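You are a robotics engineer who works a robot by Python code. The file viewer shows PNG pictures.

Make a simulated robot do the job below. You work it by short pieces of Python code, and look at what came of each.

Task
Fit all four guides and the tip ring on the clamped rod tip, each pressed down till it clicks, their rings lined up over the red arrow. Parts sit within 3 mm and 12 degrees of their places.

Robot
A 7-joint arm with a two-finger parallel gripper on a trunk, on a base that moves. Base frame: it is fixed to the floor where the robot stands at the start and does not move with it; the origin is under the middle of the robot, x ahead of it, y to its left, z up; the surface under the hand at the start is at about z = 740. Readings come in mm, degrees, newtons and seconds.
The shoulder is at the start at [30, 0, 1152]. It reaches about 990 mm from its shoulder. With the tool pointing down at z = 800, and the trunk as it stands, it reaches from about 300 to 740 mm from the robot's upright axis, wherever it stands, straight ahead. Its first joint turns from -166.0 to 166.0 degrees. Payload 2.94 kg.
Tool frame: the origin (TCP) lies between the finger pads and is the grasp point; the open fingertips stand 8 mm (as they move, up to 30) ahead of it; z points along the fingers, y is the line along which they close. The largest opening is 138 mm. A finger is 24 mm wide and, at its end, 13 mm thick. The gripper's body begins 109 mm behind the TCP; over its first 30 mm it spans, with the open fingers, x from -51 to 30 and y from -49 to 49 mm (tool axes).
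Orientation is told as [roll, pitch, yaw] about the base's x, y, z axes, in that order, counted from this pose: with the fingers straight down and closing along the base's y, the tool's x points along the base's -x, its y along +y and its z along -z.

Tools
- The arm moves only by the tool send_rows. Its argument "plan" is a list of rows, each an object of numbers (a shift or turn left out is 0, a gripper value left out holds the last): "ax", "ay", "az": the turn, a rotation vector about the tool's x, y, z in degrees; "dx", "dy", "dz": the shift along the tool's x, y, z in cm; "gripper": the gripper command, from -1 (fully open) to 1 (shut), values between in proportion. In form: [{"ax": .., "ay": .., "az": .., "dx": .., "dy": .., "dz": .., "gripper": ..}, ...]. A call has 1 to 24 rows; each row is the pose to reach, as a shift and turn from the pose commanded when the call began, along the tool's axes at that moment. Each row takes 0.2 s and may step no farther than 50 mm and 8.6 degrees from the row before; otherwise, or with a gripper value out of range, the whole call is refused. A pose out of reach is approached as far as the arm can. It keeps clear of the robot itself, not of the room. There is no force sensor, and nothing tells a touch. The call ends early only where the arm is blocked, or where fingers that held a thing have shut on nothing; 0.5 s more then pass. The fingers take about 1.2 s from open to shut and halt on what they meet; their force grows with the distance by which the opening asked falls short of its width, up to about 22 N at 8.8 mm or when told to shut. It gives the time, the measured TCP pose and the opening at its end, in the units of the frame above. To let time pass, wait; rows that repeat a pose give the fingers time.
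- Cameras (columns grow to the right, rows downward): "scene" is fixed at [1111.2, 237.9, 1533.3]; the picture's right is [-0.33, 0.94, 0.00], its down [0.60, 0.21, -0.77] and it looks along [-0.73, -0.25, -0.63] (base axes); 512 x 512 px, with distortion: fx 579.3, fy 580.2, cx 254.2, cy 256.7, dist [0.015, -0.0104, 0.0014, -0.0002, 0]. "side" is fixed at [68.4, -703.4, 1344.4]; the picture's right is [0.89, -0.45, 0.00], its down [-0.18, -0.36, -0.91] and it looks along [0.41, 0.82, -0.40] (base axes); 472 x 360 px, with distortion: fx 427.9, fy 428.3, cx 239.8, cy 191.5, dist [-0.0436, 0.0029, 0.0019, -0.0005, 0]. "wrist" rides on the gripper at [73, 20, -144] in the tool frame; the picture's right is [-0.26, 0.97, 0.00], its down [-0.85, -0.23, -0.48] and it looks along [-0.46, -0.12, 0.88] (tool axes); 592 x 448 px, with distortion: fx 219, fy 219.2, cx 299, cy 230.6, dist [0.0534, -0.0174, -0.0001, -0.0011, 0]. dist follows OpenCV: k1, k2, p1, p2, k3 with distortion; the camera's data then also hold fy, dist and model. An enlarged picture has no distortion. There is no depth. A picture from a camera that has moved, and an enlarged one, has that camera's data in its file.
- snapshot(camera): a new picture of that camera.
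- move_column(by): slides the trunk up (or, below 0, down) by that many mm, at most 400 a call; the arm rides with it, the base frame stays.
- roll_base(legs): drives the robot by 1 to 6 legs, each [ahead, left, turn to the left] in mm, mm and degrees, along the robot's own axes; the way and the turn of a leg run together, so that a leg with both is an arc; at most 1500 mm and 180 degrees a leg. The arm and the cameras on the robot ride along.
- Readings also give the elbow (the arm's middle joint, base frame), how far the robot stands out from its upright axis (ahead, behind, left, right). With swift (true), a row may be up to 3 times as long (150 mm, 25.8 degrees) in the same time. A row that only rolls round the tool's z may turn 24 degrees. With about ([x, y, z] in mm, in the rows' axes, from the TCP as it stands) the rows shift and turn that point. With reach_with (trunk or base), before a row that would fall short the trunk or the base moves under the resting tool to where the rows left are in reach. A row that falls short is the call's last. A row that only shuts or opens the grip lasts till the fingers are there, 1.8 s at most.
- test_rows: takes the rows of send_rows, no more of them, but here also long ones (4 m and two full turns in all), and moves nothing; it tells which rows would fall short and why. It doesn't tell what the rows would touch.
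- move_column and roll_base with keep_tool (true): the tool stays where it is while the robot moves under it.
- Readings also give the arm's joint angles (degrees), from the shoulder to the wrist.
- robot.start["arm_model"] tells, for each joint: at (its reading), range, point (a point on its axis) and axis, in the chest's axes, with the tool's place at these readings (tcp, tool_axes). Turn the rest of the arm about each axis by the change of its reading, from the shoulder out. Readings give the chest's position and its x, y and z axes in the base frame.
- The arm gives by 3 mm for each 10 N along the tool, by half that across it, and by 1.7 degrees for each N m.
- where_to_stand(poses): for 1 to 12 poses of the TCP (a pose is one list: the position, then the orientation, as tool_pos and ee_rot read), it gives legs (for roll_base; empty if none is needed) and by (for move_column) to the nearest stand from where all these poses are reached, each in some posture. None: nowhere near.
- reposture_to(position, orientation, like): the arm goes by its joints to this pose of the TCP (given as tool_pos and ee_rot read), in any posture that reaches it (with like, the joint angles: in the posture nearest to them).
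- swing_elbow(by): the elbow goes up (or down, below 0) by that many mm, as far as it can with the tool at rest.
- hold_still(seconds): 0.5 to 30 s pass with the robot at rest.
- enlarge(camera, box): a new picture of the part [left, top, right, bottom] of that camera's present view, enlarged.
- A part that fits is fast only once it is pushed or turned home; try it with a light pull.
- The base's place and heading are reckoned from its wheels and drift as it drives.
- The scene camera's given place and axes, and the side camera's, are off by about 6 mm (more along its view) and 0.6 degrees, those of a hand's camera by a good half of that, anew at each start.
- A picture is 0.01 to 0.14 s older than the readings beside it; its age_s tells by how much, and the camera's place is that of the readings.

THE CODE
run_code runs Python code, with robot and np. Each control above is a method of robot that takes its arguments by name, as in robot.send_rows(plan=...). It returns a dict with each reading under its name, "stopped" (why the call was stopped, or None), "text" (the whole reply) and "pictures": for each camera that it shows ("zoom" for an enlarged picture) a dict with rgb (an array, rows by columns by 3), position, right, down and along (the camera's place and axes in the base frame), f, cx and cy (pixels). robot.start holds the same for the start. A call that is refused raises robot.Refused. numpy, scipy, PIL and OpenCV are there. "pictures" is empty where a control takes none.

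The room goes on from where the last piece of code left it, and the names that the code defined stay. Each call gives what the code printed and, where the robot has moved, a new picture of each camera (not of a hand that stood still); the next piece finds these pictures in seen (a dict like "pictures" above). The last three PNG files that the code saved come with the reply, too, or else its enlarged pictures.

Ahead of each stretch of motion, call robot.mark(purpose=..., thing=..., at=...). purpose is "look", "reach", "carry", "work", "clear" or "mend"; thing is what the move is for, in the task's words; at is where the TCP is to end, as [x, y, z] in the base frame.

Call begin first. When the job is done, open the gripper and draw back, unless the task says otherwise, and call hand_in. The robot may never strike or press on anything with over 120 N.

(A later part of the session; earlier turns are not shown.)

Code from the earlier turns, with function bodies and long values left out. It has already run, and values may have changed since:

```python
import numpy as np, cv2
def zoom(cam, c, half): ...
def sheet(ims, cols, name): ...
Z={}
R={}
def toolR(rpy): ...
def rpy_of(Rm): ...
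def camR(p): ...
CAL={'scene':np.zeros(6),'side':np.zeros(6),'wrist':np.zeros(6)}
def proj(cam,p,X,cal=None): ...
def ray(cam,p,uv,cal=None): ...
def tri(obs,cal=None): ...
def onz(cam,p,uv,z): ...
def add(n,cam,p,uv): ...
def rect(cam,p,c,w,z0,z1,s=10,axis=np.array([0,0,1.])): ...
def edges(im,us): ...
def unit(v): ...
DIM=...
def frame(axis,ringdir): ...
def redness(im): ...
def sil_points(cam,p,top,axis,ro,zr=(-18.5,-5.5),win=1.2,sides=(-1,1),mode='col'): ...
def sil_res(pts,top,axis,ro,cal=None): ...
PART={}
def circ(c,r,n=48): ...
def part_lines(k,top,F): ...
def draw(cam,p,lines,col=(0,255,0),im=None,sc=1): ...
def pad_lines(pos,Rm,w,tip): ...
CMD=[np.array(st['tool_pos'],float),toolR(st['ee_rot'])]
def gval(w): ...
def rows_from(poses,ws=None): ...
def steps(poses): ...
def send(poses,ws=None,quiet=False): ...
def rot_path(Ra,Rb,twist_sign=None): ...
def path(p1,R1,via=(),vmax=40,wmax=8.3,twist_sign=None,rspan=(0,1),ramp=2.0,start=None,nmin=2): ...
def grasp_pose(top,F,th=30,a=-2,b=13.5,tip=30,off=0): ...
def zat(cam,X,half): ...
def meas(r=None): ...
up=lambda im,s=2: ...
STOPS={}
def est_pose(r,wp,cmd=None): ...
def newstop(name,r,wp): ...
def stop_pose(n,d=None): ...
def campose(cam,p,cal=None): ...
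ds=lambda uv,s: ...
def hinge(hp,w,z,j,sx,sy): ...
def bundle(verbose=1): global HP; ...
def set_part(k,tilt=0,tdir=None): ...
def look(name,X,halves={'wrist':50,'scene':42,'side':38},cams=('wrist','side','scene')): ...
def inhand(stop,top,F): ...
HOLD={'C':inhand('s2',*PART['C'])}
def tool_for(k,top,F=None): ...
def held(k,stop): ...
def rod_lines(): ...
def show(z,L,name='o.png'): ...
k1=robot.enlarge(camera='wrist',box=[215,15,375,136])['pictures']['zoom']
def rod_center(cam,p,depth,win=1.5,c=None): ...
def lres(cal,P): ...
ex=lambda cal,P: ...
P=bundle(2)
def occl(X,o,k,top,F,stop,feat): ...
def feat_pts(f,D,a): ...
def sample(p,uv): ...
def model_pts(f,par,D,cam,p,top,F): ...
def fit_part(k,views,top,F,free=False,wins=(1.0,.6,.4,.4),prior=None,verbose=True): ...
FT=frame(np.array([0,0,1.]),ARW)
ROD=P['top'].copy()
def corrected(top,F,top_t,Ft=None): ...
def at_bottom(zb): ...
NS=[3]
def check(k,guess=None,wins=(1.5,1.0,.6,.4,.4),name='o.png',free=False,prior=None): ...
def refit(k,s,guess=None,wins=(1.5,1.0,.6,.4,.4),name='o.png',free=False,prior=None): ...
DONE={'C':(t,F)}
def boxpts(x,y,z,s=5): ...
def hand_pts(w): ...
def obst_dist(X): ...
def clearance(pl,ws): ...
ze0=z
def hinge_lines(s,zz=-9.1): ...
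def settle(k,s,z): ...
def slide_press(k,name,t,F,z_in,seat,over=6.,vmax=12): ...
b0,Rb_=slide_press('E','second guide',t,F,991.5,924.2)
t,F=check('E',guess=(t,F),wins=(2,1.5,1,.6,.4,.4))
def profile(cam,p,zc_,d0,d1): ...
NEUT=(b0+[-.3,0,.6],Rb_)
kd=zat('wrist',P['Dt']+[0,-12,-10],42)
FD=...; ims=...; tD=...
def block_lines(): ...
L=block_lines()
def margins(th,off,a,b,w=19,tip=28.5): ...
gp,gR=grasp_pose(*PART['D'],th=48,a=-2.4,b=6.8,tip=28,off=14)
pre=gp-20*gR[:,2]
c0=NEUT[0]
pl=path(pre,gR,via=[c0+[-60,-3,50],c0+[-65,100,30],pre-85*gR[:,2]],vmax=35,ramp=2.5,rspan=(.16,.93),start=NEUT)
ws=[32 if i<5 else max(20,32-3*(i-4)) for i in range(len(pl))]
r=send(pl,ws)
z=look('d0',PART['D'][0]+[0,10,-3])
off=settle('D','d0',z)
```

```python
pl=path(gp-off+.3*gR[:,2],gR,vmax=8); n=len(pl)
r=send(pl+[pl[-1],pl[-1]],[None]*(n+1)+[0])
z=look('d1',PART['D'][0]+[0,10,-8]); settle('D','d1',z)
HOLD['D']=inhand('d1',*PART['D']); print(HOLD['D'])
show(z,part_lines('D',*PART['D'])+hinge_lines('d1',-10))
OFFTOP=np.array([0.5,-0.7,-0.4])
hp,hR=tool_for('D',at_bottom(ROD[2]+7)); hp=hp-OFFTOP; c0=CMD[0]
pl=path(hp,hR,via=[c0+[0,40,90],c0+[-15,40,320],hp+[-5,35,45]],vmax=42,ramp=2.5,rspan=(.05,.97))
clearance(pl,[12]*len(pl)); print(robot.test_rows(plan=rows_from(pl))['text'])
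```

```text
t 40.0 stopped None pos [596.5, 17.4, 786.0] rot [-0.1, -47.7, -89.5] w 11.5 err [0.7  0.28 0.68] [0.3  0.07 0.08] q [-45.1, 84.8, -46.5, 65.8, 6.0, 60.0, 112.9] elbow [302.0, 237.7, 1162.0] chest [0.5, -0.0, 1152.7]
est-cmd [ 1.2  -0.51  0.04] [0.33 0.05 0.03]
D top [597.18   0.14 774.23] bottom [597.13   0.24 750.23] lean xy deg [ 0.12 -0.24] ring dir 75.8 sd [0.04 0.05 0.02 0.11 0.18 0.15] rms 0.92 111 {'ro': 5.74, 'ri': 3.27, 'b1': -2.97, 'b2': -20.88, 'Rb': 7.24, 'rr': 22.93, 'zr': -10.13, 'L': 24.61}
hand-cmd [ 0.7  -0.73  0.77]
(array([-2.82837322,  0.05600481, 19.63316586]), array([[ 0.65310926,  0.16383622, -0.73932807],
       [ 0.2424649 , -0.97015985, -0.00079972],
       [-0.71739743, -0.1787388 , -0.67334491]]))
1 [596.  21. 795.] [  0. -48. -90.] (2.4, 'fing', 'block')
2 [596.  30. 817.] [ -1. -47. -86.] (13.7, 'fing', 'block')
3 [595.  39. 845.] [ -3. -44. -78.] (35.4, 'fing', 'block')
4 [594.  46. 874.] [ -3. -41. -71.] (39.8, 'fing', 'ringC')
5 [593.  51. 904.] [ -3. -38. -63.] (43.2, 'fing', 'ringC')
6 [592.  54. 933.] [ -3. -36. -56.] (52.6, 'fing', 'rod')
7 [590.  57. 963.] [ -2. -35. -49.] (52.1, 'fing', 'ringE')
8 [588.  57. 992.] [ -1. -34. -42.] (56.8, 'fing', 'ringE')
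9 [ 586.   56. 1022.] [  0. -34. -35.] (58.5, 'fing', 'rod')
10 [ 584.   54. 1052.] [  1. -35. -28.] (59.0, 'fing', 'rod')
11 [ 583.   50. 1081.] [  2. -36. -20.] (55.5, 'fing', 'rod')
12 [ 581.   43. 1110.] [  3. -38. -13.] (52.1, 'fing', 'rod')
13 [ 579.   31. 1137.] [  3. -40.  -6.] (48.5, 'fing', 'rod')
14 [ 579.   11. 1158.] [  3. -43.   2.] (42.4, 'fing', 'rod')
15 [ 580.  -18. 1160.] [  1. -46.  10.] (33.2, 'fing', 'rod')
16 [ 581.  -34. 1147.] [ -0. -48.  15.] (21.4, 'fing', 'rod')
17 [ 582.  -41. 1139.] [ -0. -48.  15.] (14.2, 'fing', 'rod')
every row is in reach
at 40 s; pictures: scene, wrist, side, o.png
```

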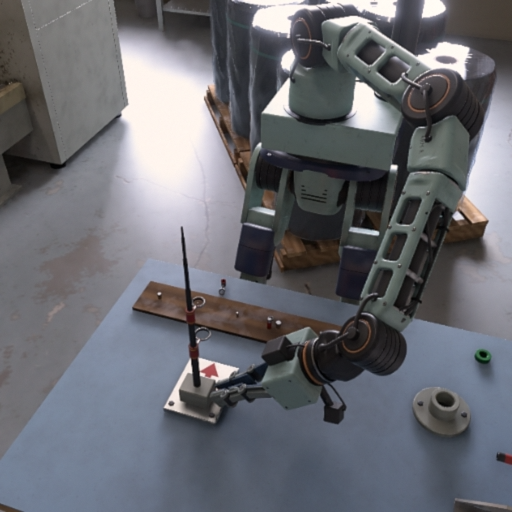

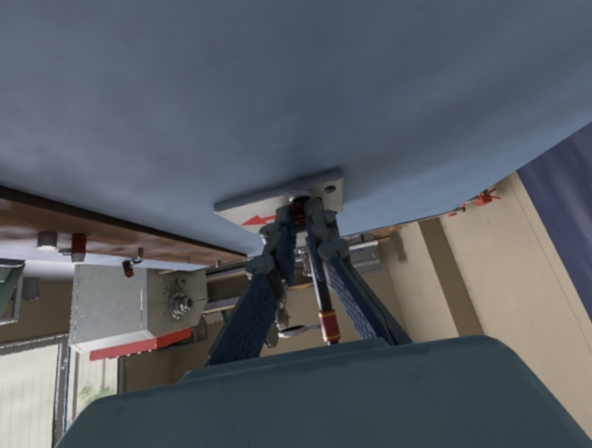

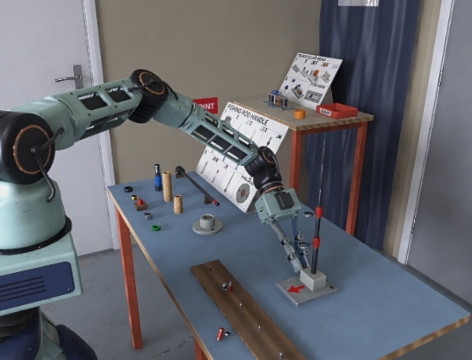

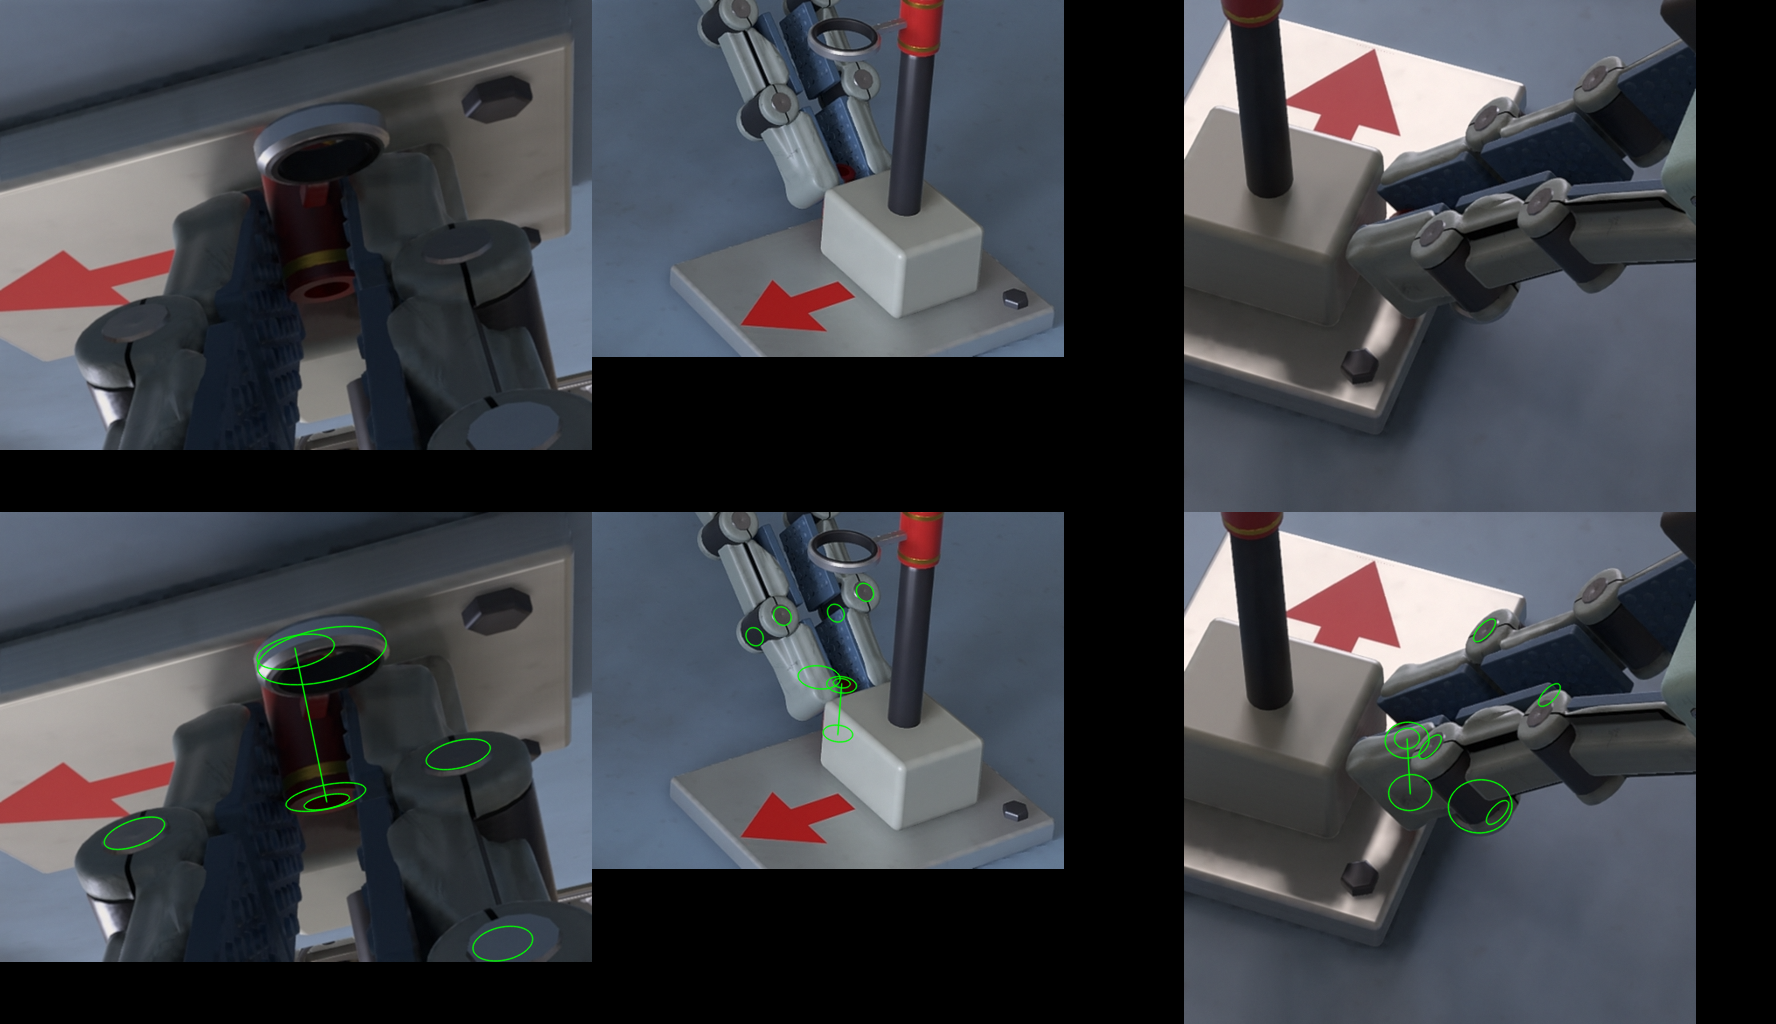

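```python
STOPS['d1']['d'][:3]+=.9*unit(campose('wrist',z['wrist'])[0]-PART['D'][0]); HOLD['D']=inhand('d1',*PART['D'])
hp,hR=tool_for('D',at_bottom(ROD[2]+7)); hp=hp-OFFTOP
pl=path(hp,hR,via=[c0+[0,40,90],c0+[-15,40,320],hp+[-5,35,45]],vmax=42,ramp=2.5,rspan=(.05,.97))
robot.mark(purpose='carry',thing='third guide',at=hp.round(1).tolist())
r=send(pl)
t,F=check('D',wins=(2.5,1.5,1,.6,.4,.4))
```

```text
t 43.9 stopped None pos [581.1, -42.7, 1139.8] rot [0.4, -47.6, 14.5] w 11.5 err [-0.23 -1.23  0.65] [ 0.29  0.15 -0.01] q [-5.4, 6.0, -21.3, 121.6, 70.7, 25.5, -88.9] elbow [101.0, -6.8, 1505.0] chest [0.6, -0.0, 1152.7]
est-cmd [ 0.13 -0.34  0.85] [ 0.35  0.12 -0.  ]
D top [ 596.54  -36.49 1129.26] bottom [ 596.4   -36.53 1105.26] lean xy deg [0.33 0.1 ] ring dir -179.3 sd [0.02 0.02 0.01 0.09 0.07 0.07] rms 0.7 336 {'ro': 5.74, 'ri': 3.27, 'b1': -2.98, 'b2': -20.93, 'Rb': 7.27, 'rr': 22.92, 'zr': -10.11, 'L': 24.52}
hand-cmd [-1.4   0.55  1.8 ] slip (part axes) [ 0.08  0.01 -0.29] [ 0.44 -0.21 -0.06] | off rod: top [-2.01  1.31] bottom [-2.15  1.27  8.9 ]
at 44 s; pictures: scene, wrist, side, o.png
```

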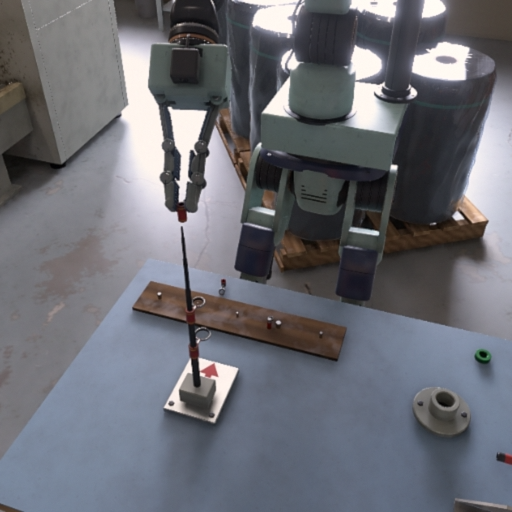

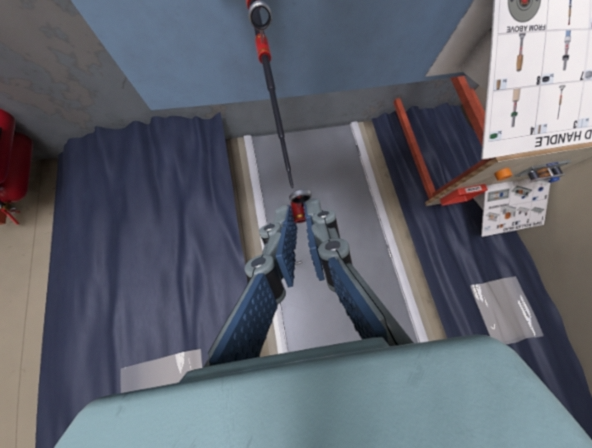

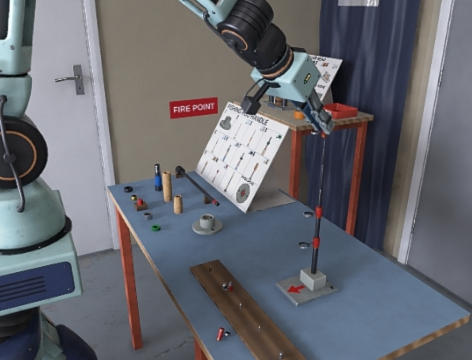

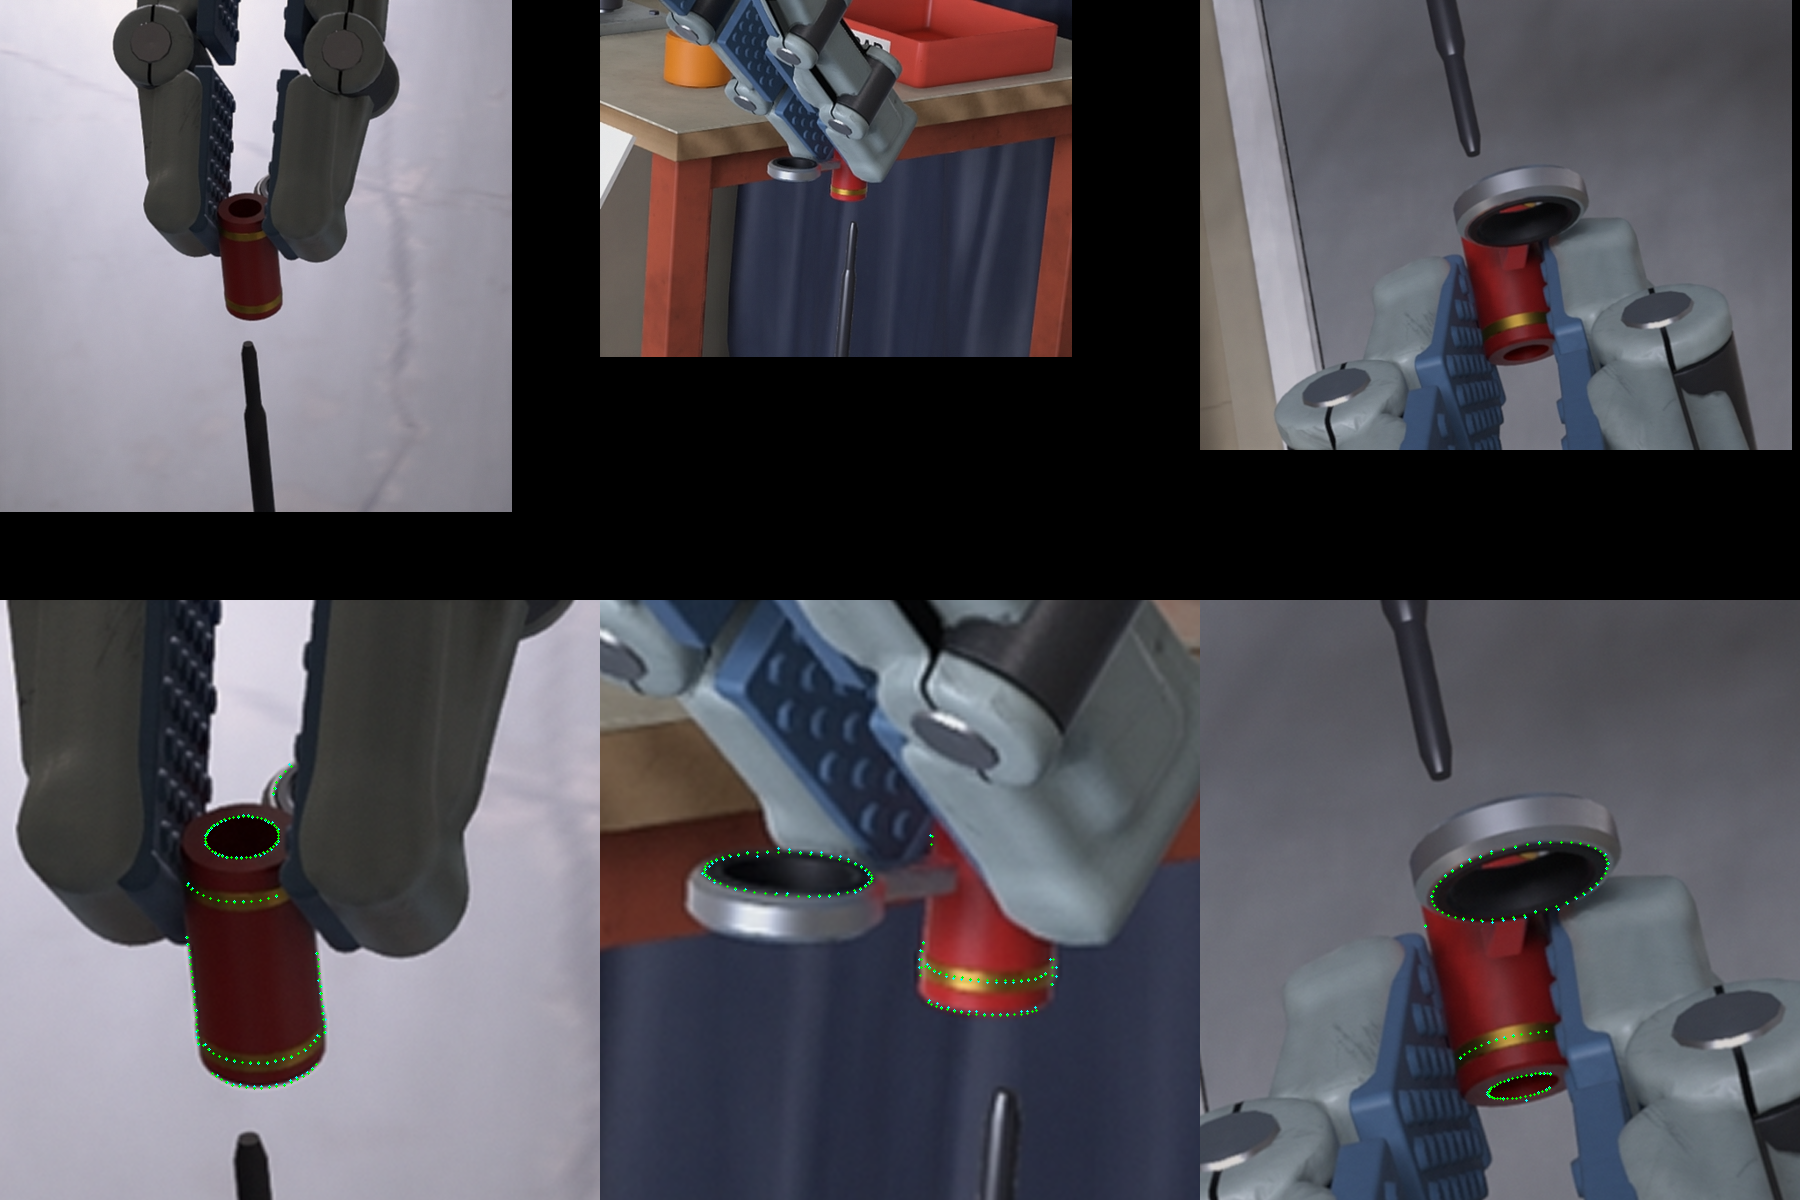

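```python
p1,R1=corrected(t,F,at_bottom(ROD[2]+4.5)); p2,R2=corrected(t,F,at_bottom(1049.5))
robot.mark(purpose='carry',thing='third guide',at=(p2-[0,0,59]).round(1).tolist())
pl=[(p1,R1)]+path(p2,R2,vmax=12,ramp=2.5,start=(p1,R1))
r=send(pl); t,F=check('D')
```

```text
t 45.9 stopped None pos [583.8, -42.9, 1083.5] rot [0.4, -48.1, 14.5] w 11.5 err [ 0.51 -0.08  0.21] [ 0.32 -0.01 -0.07] q [-2.6, 12.4, -19.1, 125.2, 94.0, 25.6, -113.0] elbow [139.6, -6.6, 1497.2] chest [0.5, -0.0, 1152.7]
est-cmd [1.21 0.29 0.25] [ 0.34 -0.04 -0.1 ]
D top [ 599.88  -37.75 1072.14] bottom [ 599.96  -37.72 1048.14] lean xy deg [-0.2  -0.09] ring dir -179.4 sd [0.02 0.02 0.02 0.09 0.08 0.07] rms 0.75 322 {'ro': 5.76, 'ri': 3.29, 'b1': -2.97, 'b2': -20.92, 'Rb': 7.27, 'rr': 22.93, 'zr': -10.1, 'L': 24.56}
hand-cmd [-0.14  0.63  0.41] slip (part axes) [-0.01  0.   -0.03] [-0.1   0.03 -0.04] | off rod: top [1.33 0.05] bottom [  1.41   0.09 -48.22]
at 46 s; pictures: scene, wrist, side, o.png
```

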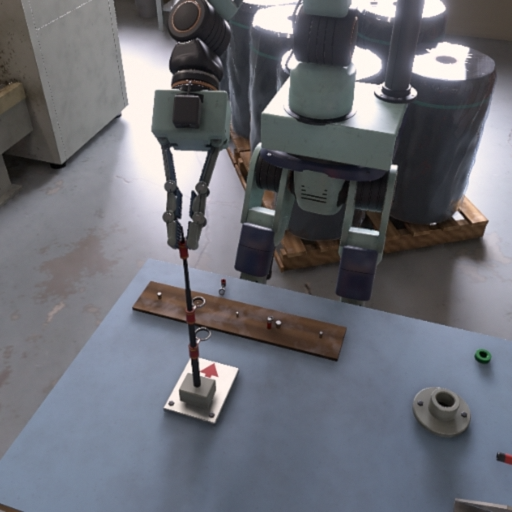

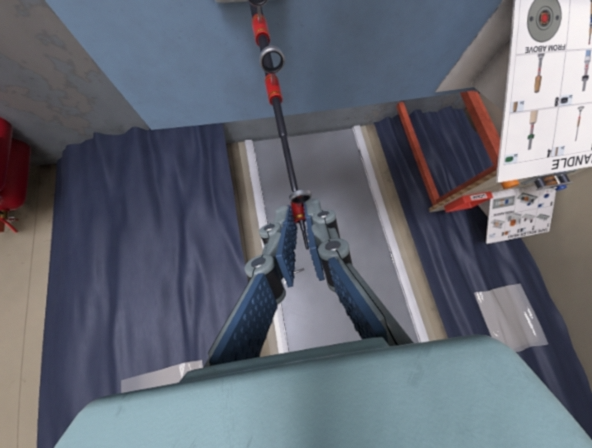

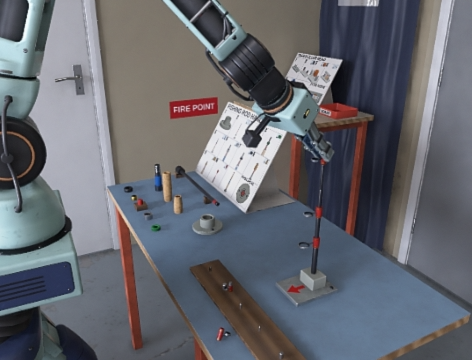

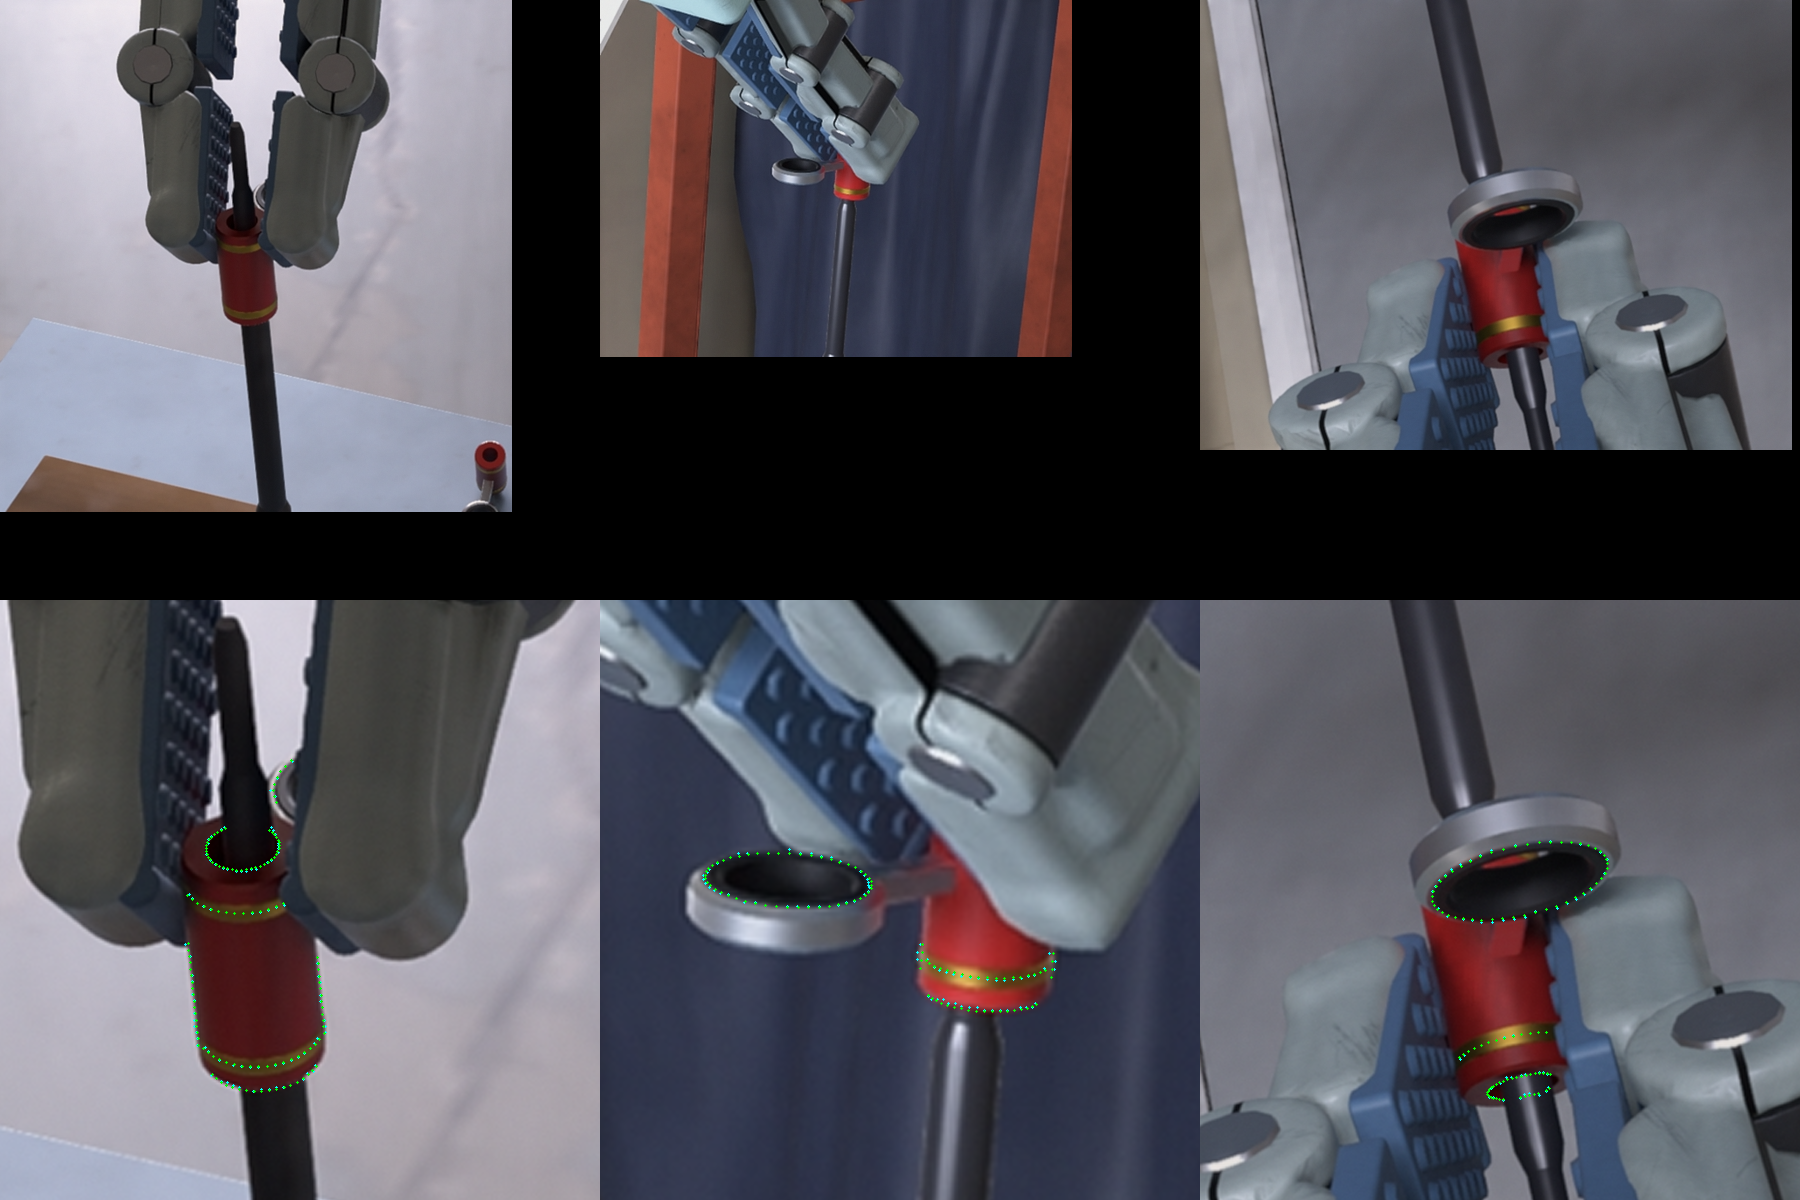

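```python
b0,Rb_=slide_press('D','third guide',t,F,1046.5,990.7,over=5,vmax=10)
t,F=check('D',wins=(2.5,1.5,1,.6,.4,.4))
```

```text
t 48.7 stopped None pos [582.5, -42.5, 1026.5] rot [-0.3, -48.5, 15.3] w 11.5 err [-0.71  0.39  5.58] [ 0.06 -0.71  0.07] q [-0.5, 20.0, -17.2, 127.9, 114.2, 29.3, -134.5] elbow [179.7, -8.9, 1478.6] chest [-1.5, 0.6, 1151.8]
est-cmd [-0.46  0.87  5.26] [ 0.1  -0.64  0.01]
D top [ 598.68  -37.75 1014.7 ] bottom [598.69 -37.68 990.7 ] lean xy deg [-0.02 -0.17] ring dir -179.1 sd [0.02 0.02 0.02 0.09 0.08 0.08] rms 0.81 316 {'ro': 5.74, 'ri': 3.29, 'b1': -2.97, 'b2': -20.92, 'Rb': 7.31, 'rr': 22.92, 'zr': -10.09, 'L': 24.58}
hand-cmd [-1.34  0.78  5.22] slip (part axes) [-0.02  0.08  0.04] [-0.42 -0.57  0.06] | off rod: top [0.13 0.05] bottom [   0.14    0.12 -105.66]
at 49 s; pictures: scene, wrist, side, o.png
```

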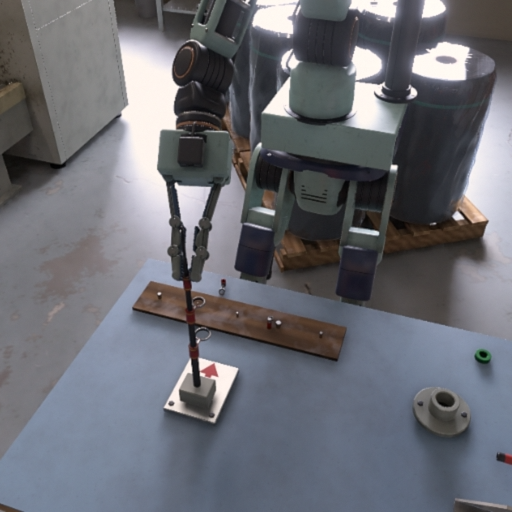

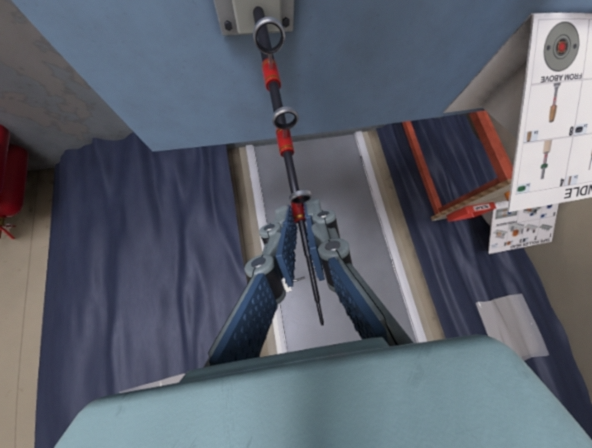

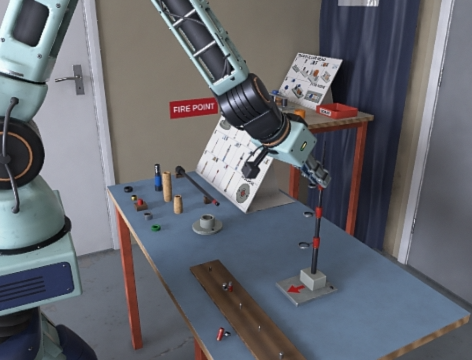

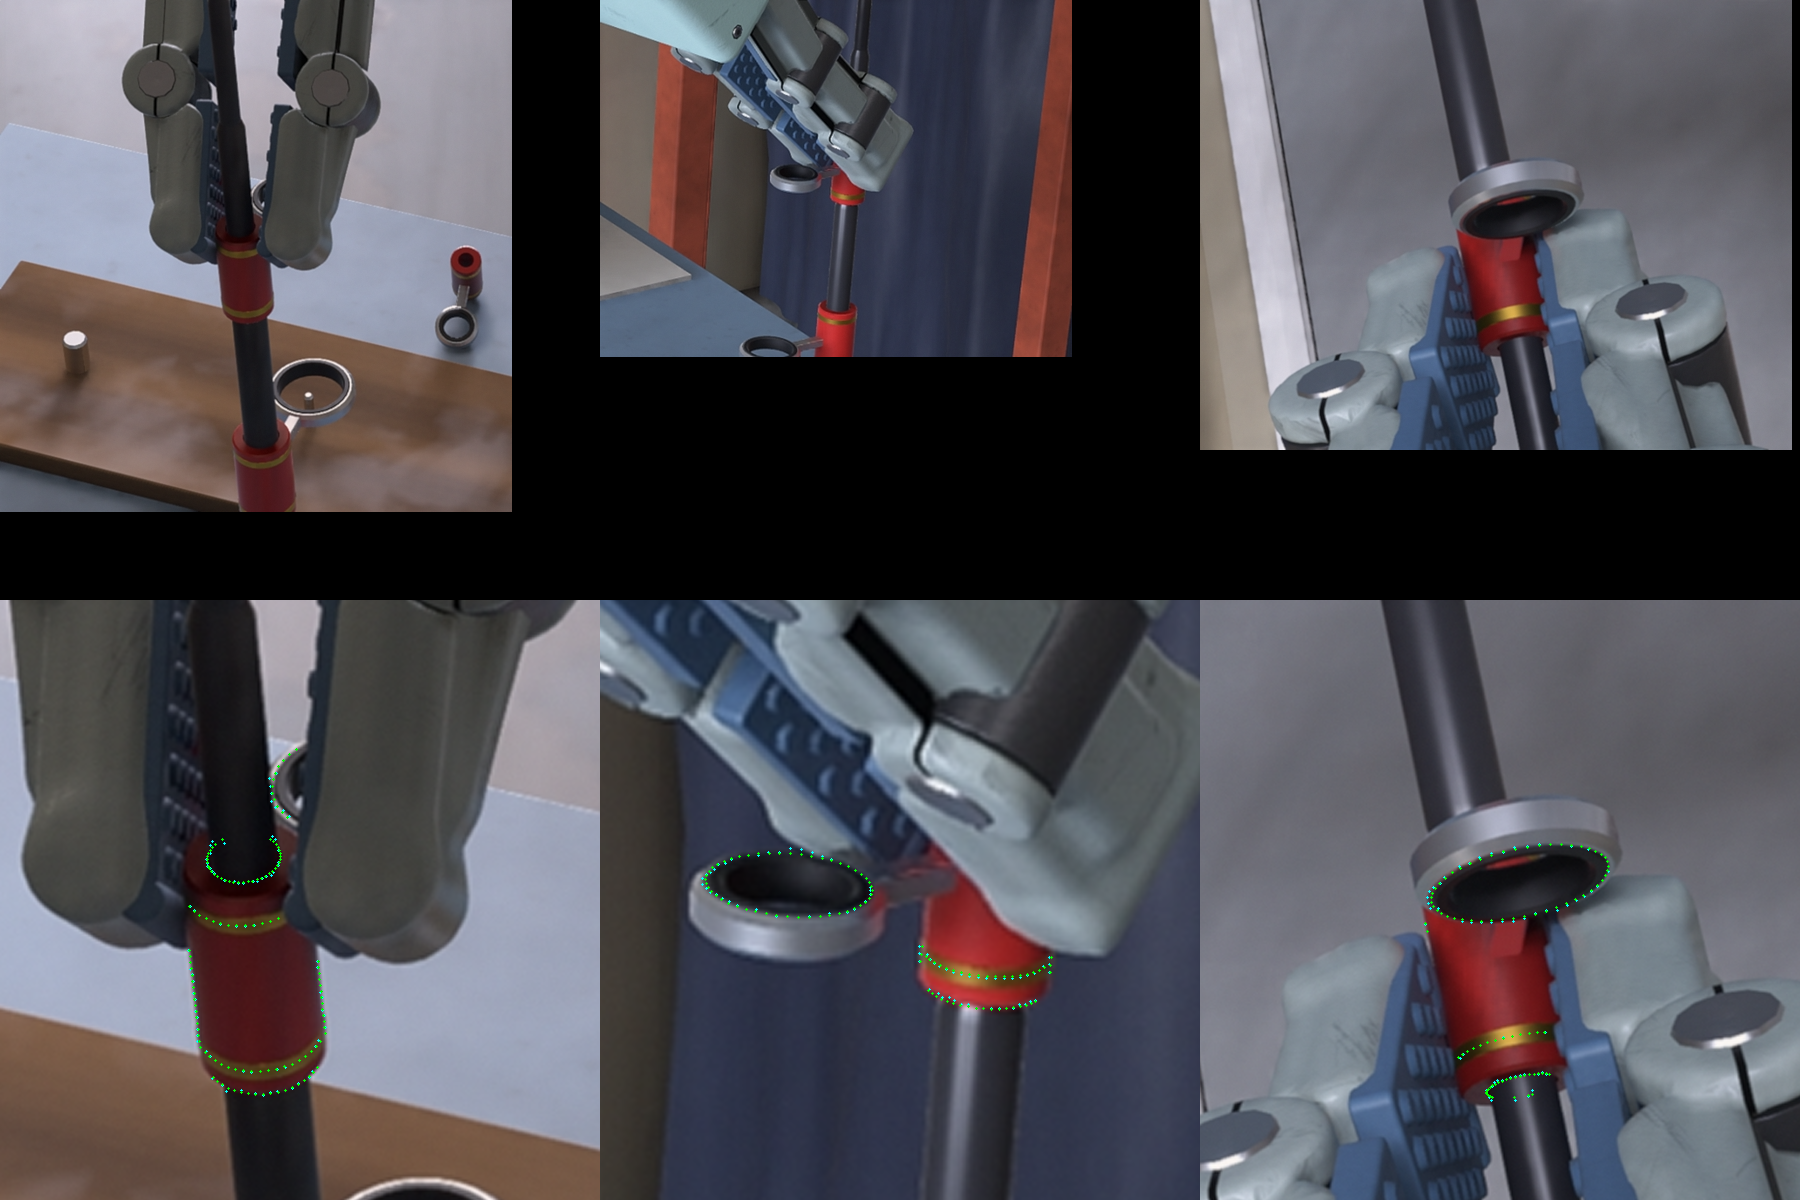

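```python
robot.mark(purpose='work',thing='third guide',at=(b0+[0,0,1.6]).round(1).tolist())
r=send([(b0+[.3,0,-1.5],Rb_),(b0+[-.2,0,1.6],Rb_)])
t,F=check('D',guess=(t,F),wins=(2,1.5,1,.6,.4,.4),name='p.png')
NEUT=(b0,Rb_)
Ab=tri([('scene',Z['A','scene'],(261,248)),('side',Z['A','side'],(201,224)),('wrist',Z['A','wrist'],(275,178))]); print(Ab,np.linalg.norm(Ab-P['At']))
FA=frame(P['At']-Ab,P['Ar']-P['At'])
tA,FA,ims=fit_part('A',[(c,Z['A',c],None) for c in CAL],P['At'],FA,free=True,wins=(1.2,1,.6,.4,.4))
za={c:zat(c,P['At']+[0,0,-10],36) for c in('scene','side')}
tA2,FA2,ims2=fit_part('A',[(c,za[c],None) for c in za],tA,FA)
PART['A']=(tA,FA); print(FA)
sheet(ims+ims2,3,'o.png')
```

```text
t 49.3 stopped None pos [582.5, -42.4, 1026.6] rot [-0.4, -48.2, 15.2] w 11.5 err [ 0.69  0.49 -0.92] [-0.08 -0.43 -0.1 ] q [-0.5, 19.5, -17.1, 128.0, 113.4, 28.8, -133.7] elbow [179.4, -7.2, 1479.1] chest [0.2, -0.4, 1151.3]
est-cmd [ 0.83  0.82 -1.42] [-0.02 -0.34  0.  ]
D top [ 598.66  -37.75 1014.7 ] bottom [598.64 -37.69 990.7 ] lean xy deg [ 0.05 -0.15] ring dir -179.1 sd [0.02 0.02 0.02 0.09 0.08 0.08] rms 0.76 316 {'ro': 5.74, 'ri': 3.3, 'b1': -2.97, 'b2': -20.92, 'Rb': 7.27, 'rr': 22.92, 'zr': -10.09, 'L': 24.57}
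hand-cmd [ 0.08  0.81 -1.3 ] slip (part axes) [-0.02 -0.    0.01] [-0.1   0.23 -0.07] | off rod: top [0.11 0.05] bottom [   0.09    0.12 -105.66]
[ 330.37060754 -100.03765348  743.1682743 ] 23.531343788410478
A top [339.86 -96.03 764.37] bottom [329.78 -99.99 742.95] lean xy deg [24.84  9.52] ring dir 9.5 sd [0.02 0.02 0.02 0.08 0.09 0.08] rms 0.82 574 {'ro': 4.95, 'ri': 2.49, 'b1': -2.91, 'b2': -20.87, 'Rb': 5.77, 'rr': 19.02, 'zr': -9.73, 'L': 24.23}
A top [339.78 -95.99 764.36] bottom [ 329.74 -100.03  742.94] lean xy deg [24.73  9.67] ring dir 9.7 sd [0.02 0.02 0.02 0.12 0.11 0.12] rms 0.8 376 {'ro': 4.93, 'ri': 2.48, 'b1': -2.92, 'b2': -20.88, 'Rb': 5.77, 'rr': 19.03, 'zr': -9.73, 'L': 24.22}
[[ 0.88386717 -0.20567458  0.42009142]
 [ 0.14829914  0.97502205  0.16534618]
 [-0.4436059  -0.08384486  0.89229134]]
at 49 s; pictures: scene, wrist, side, p.png, o.png
```

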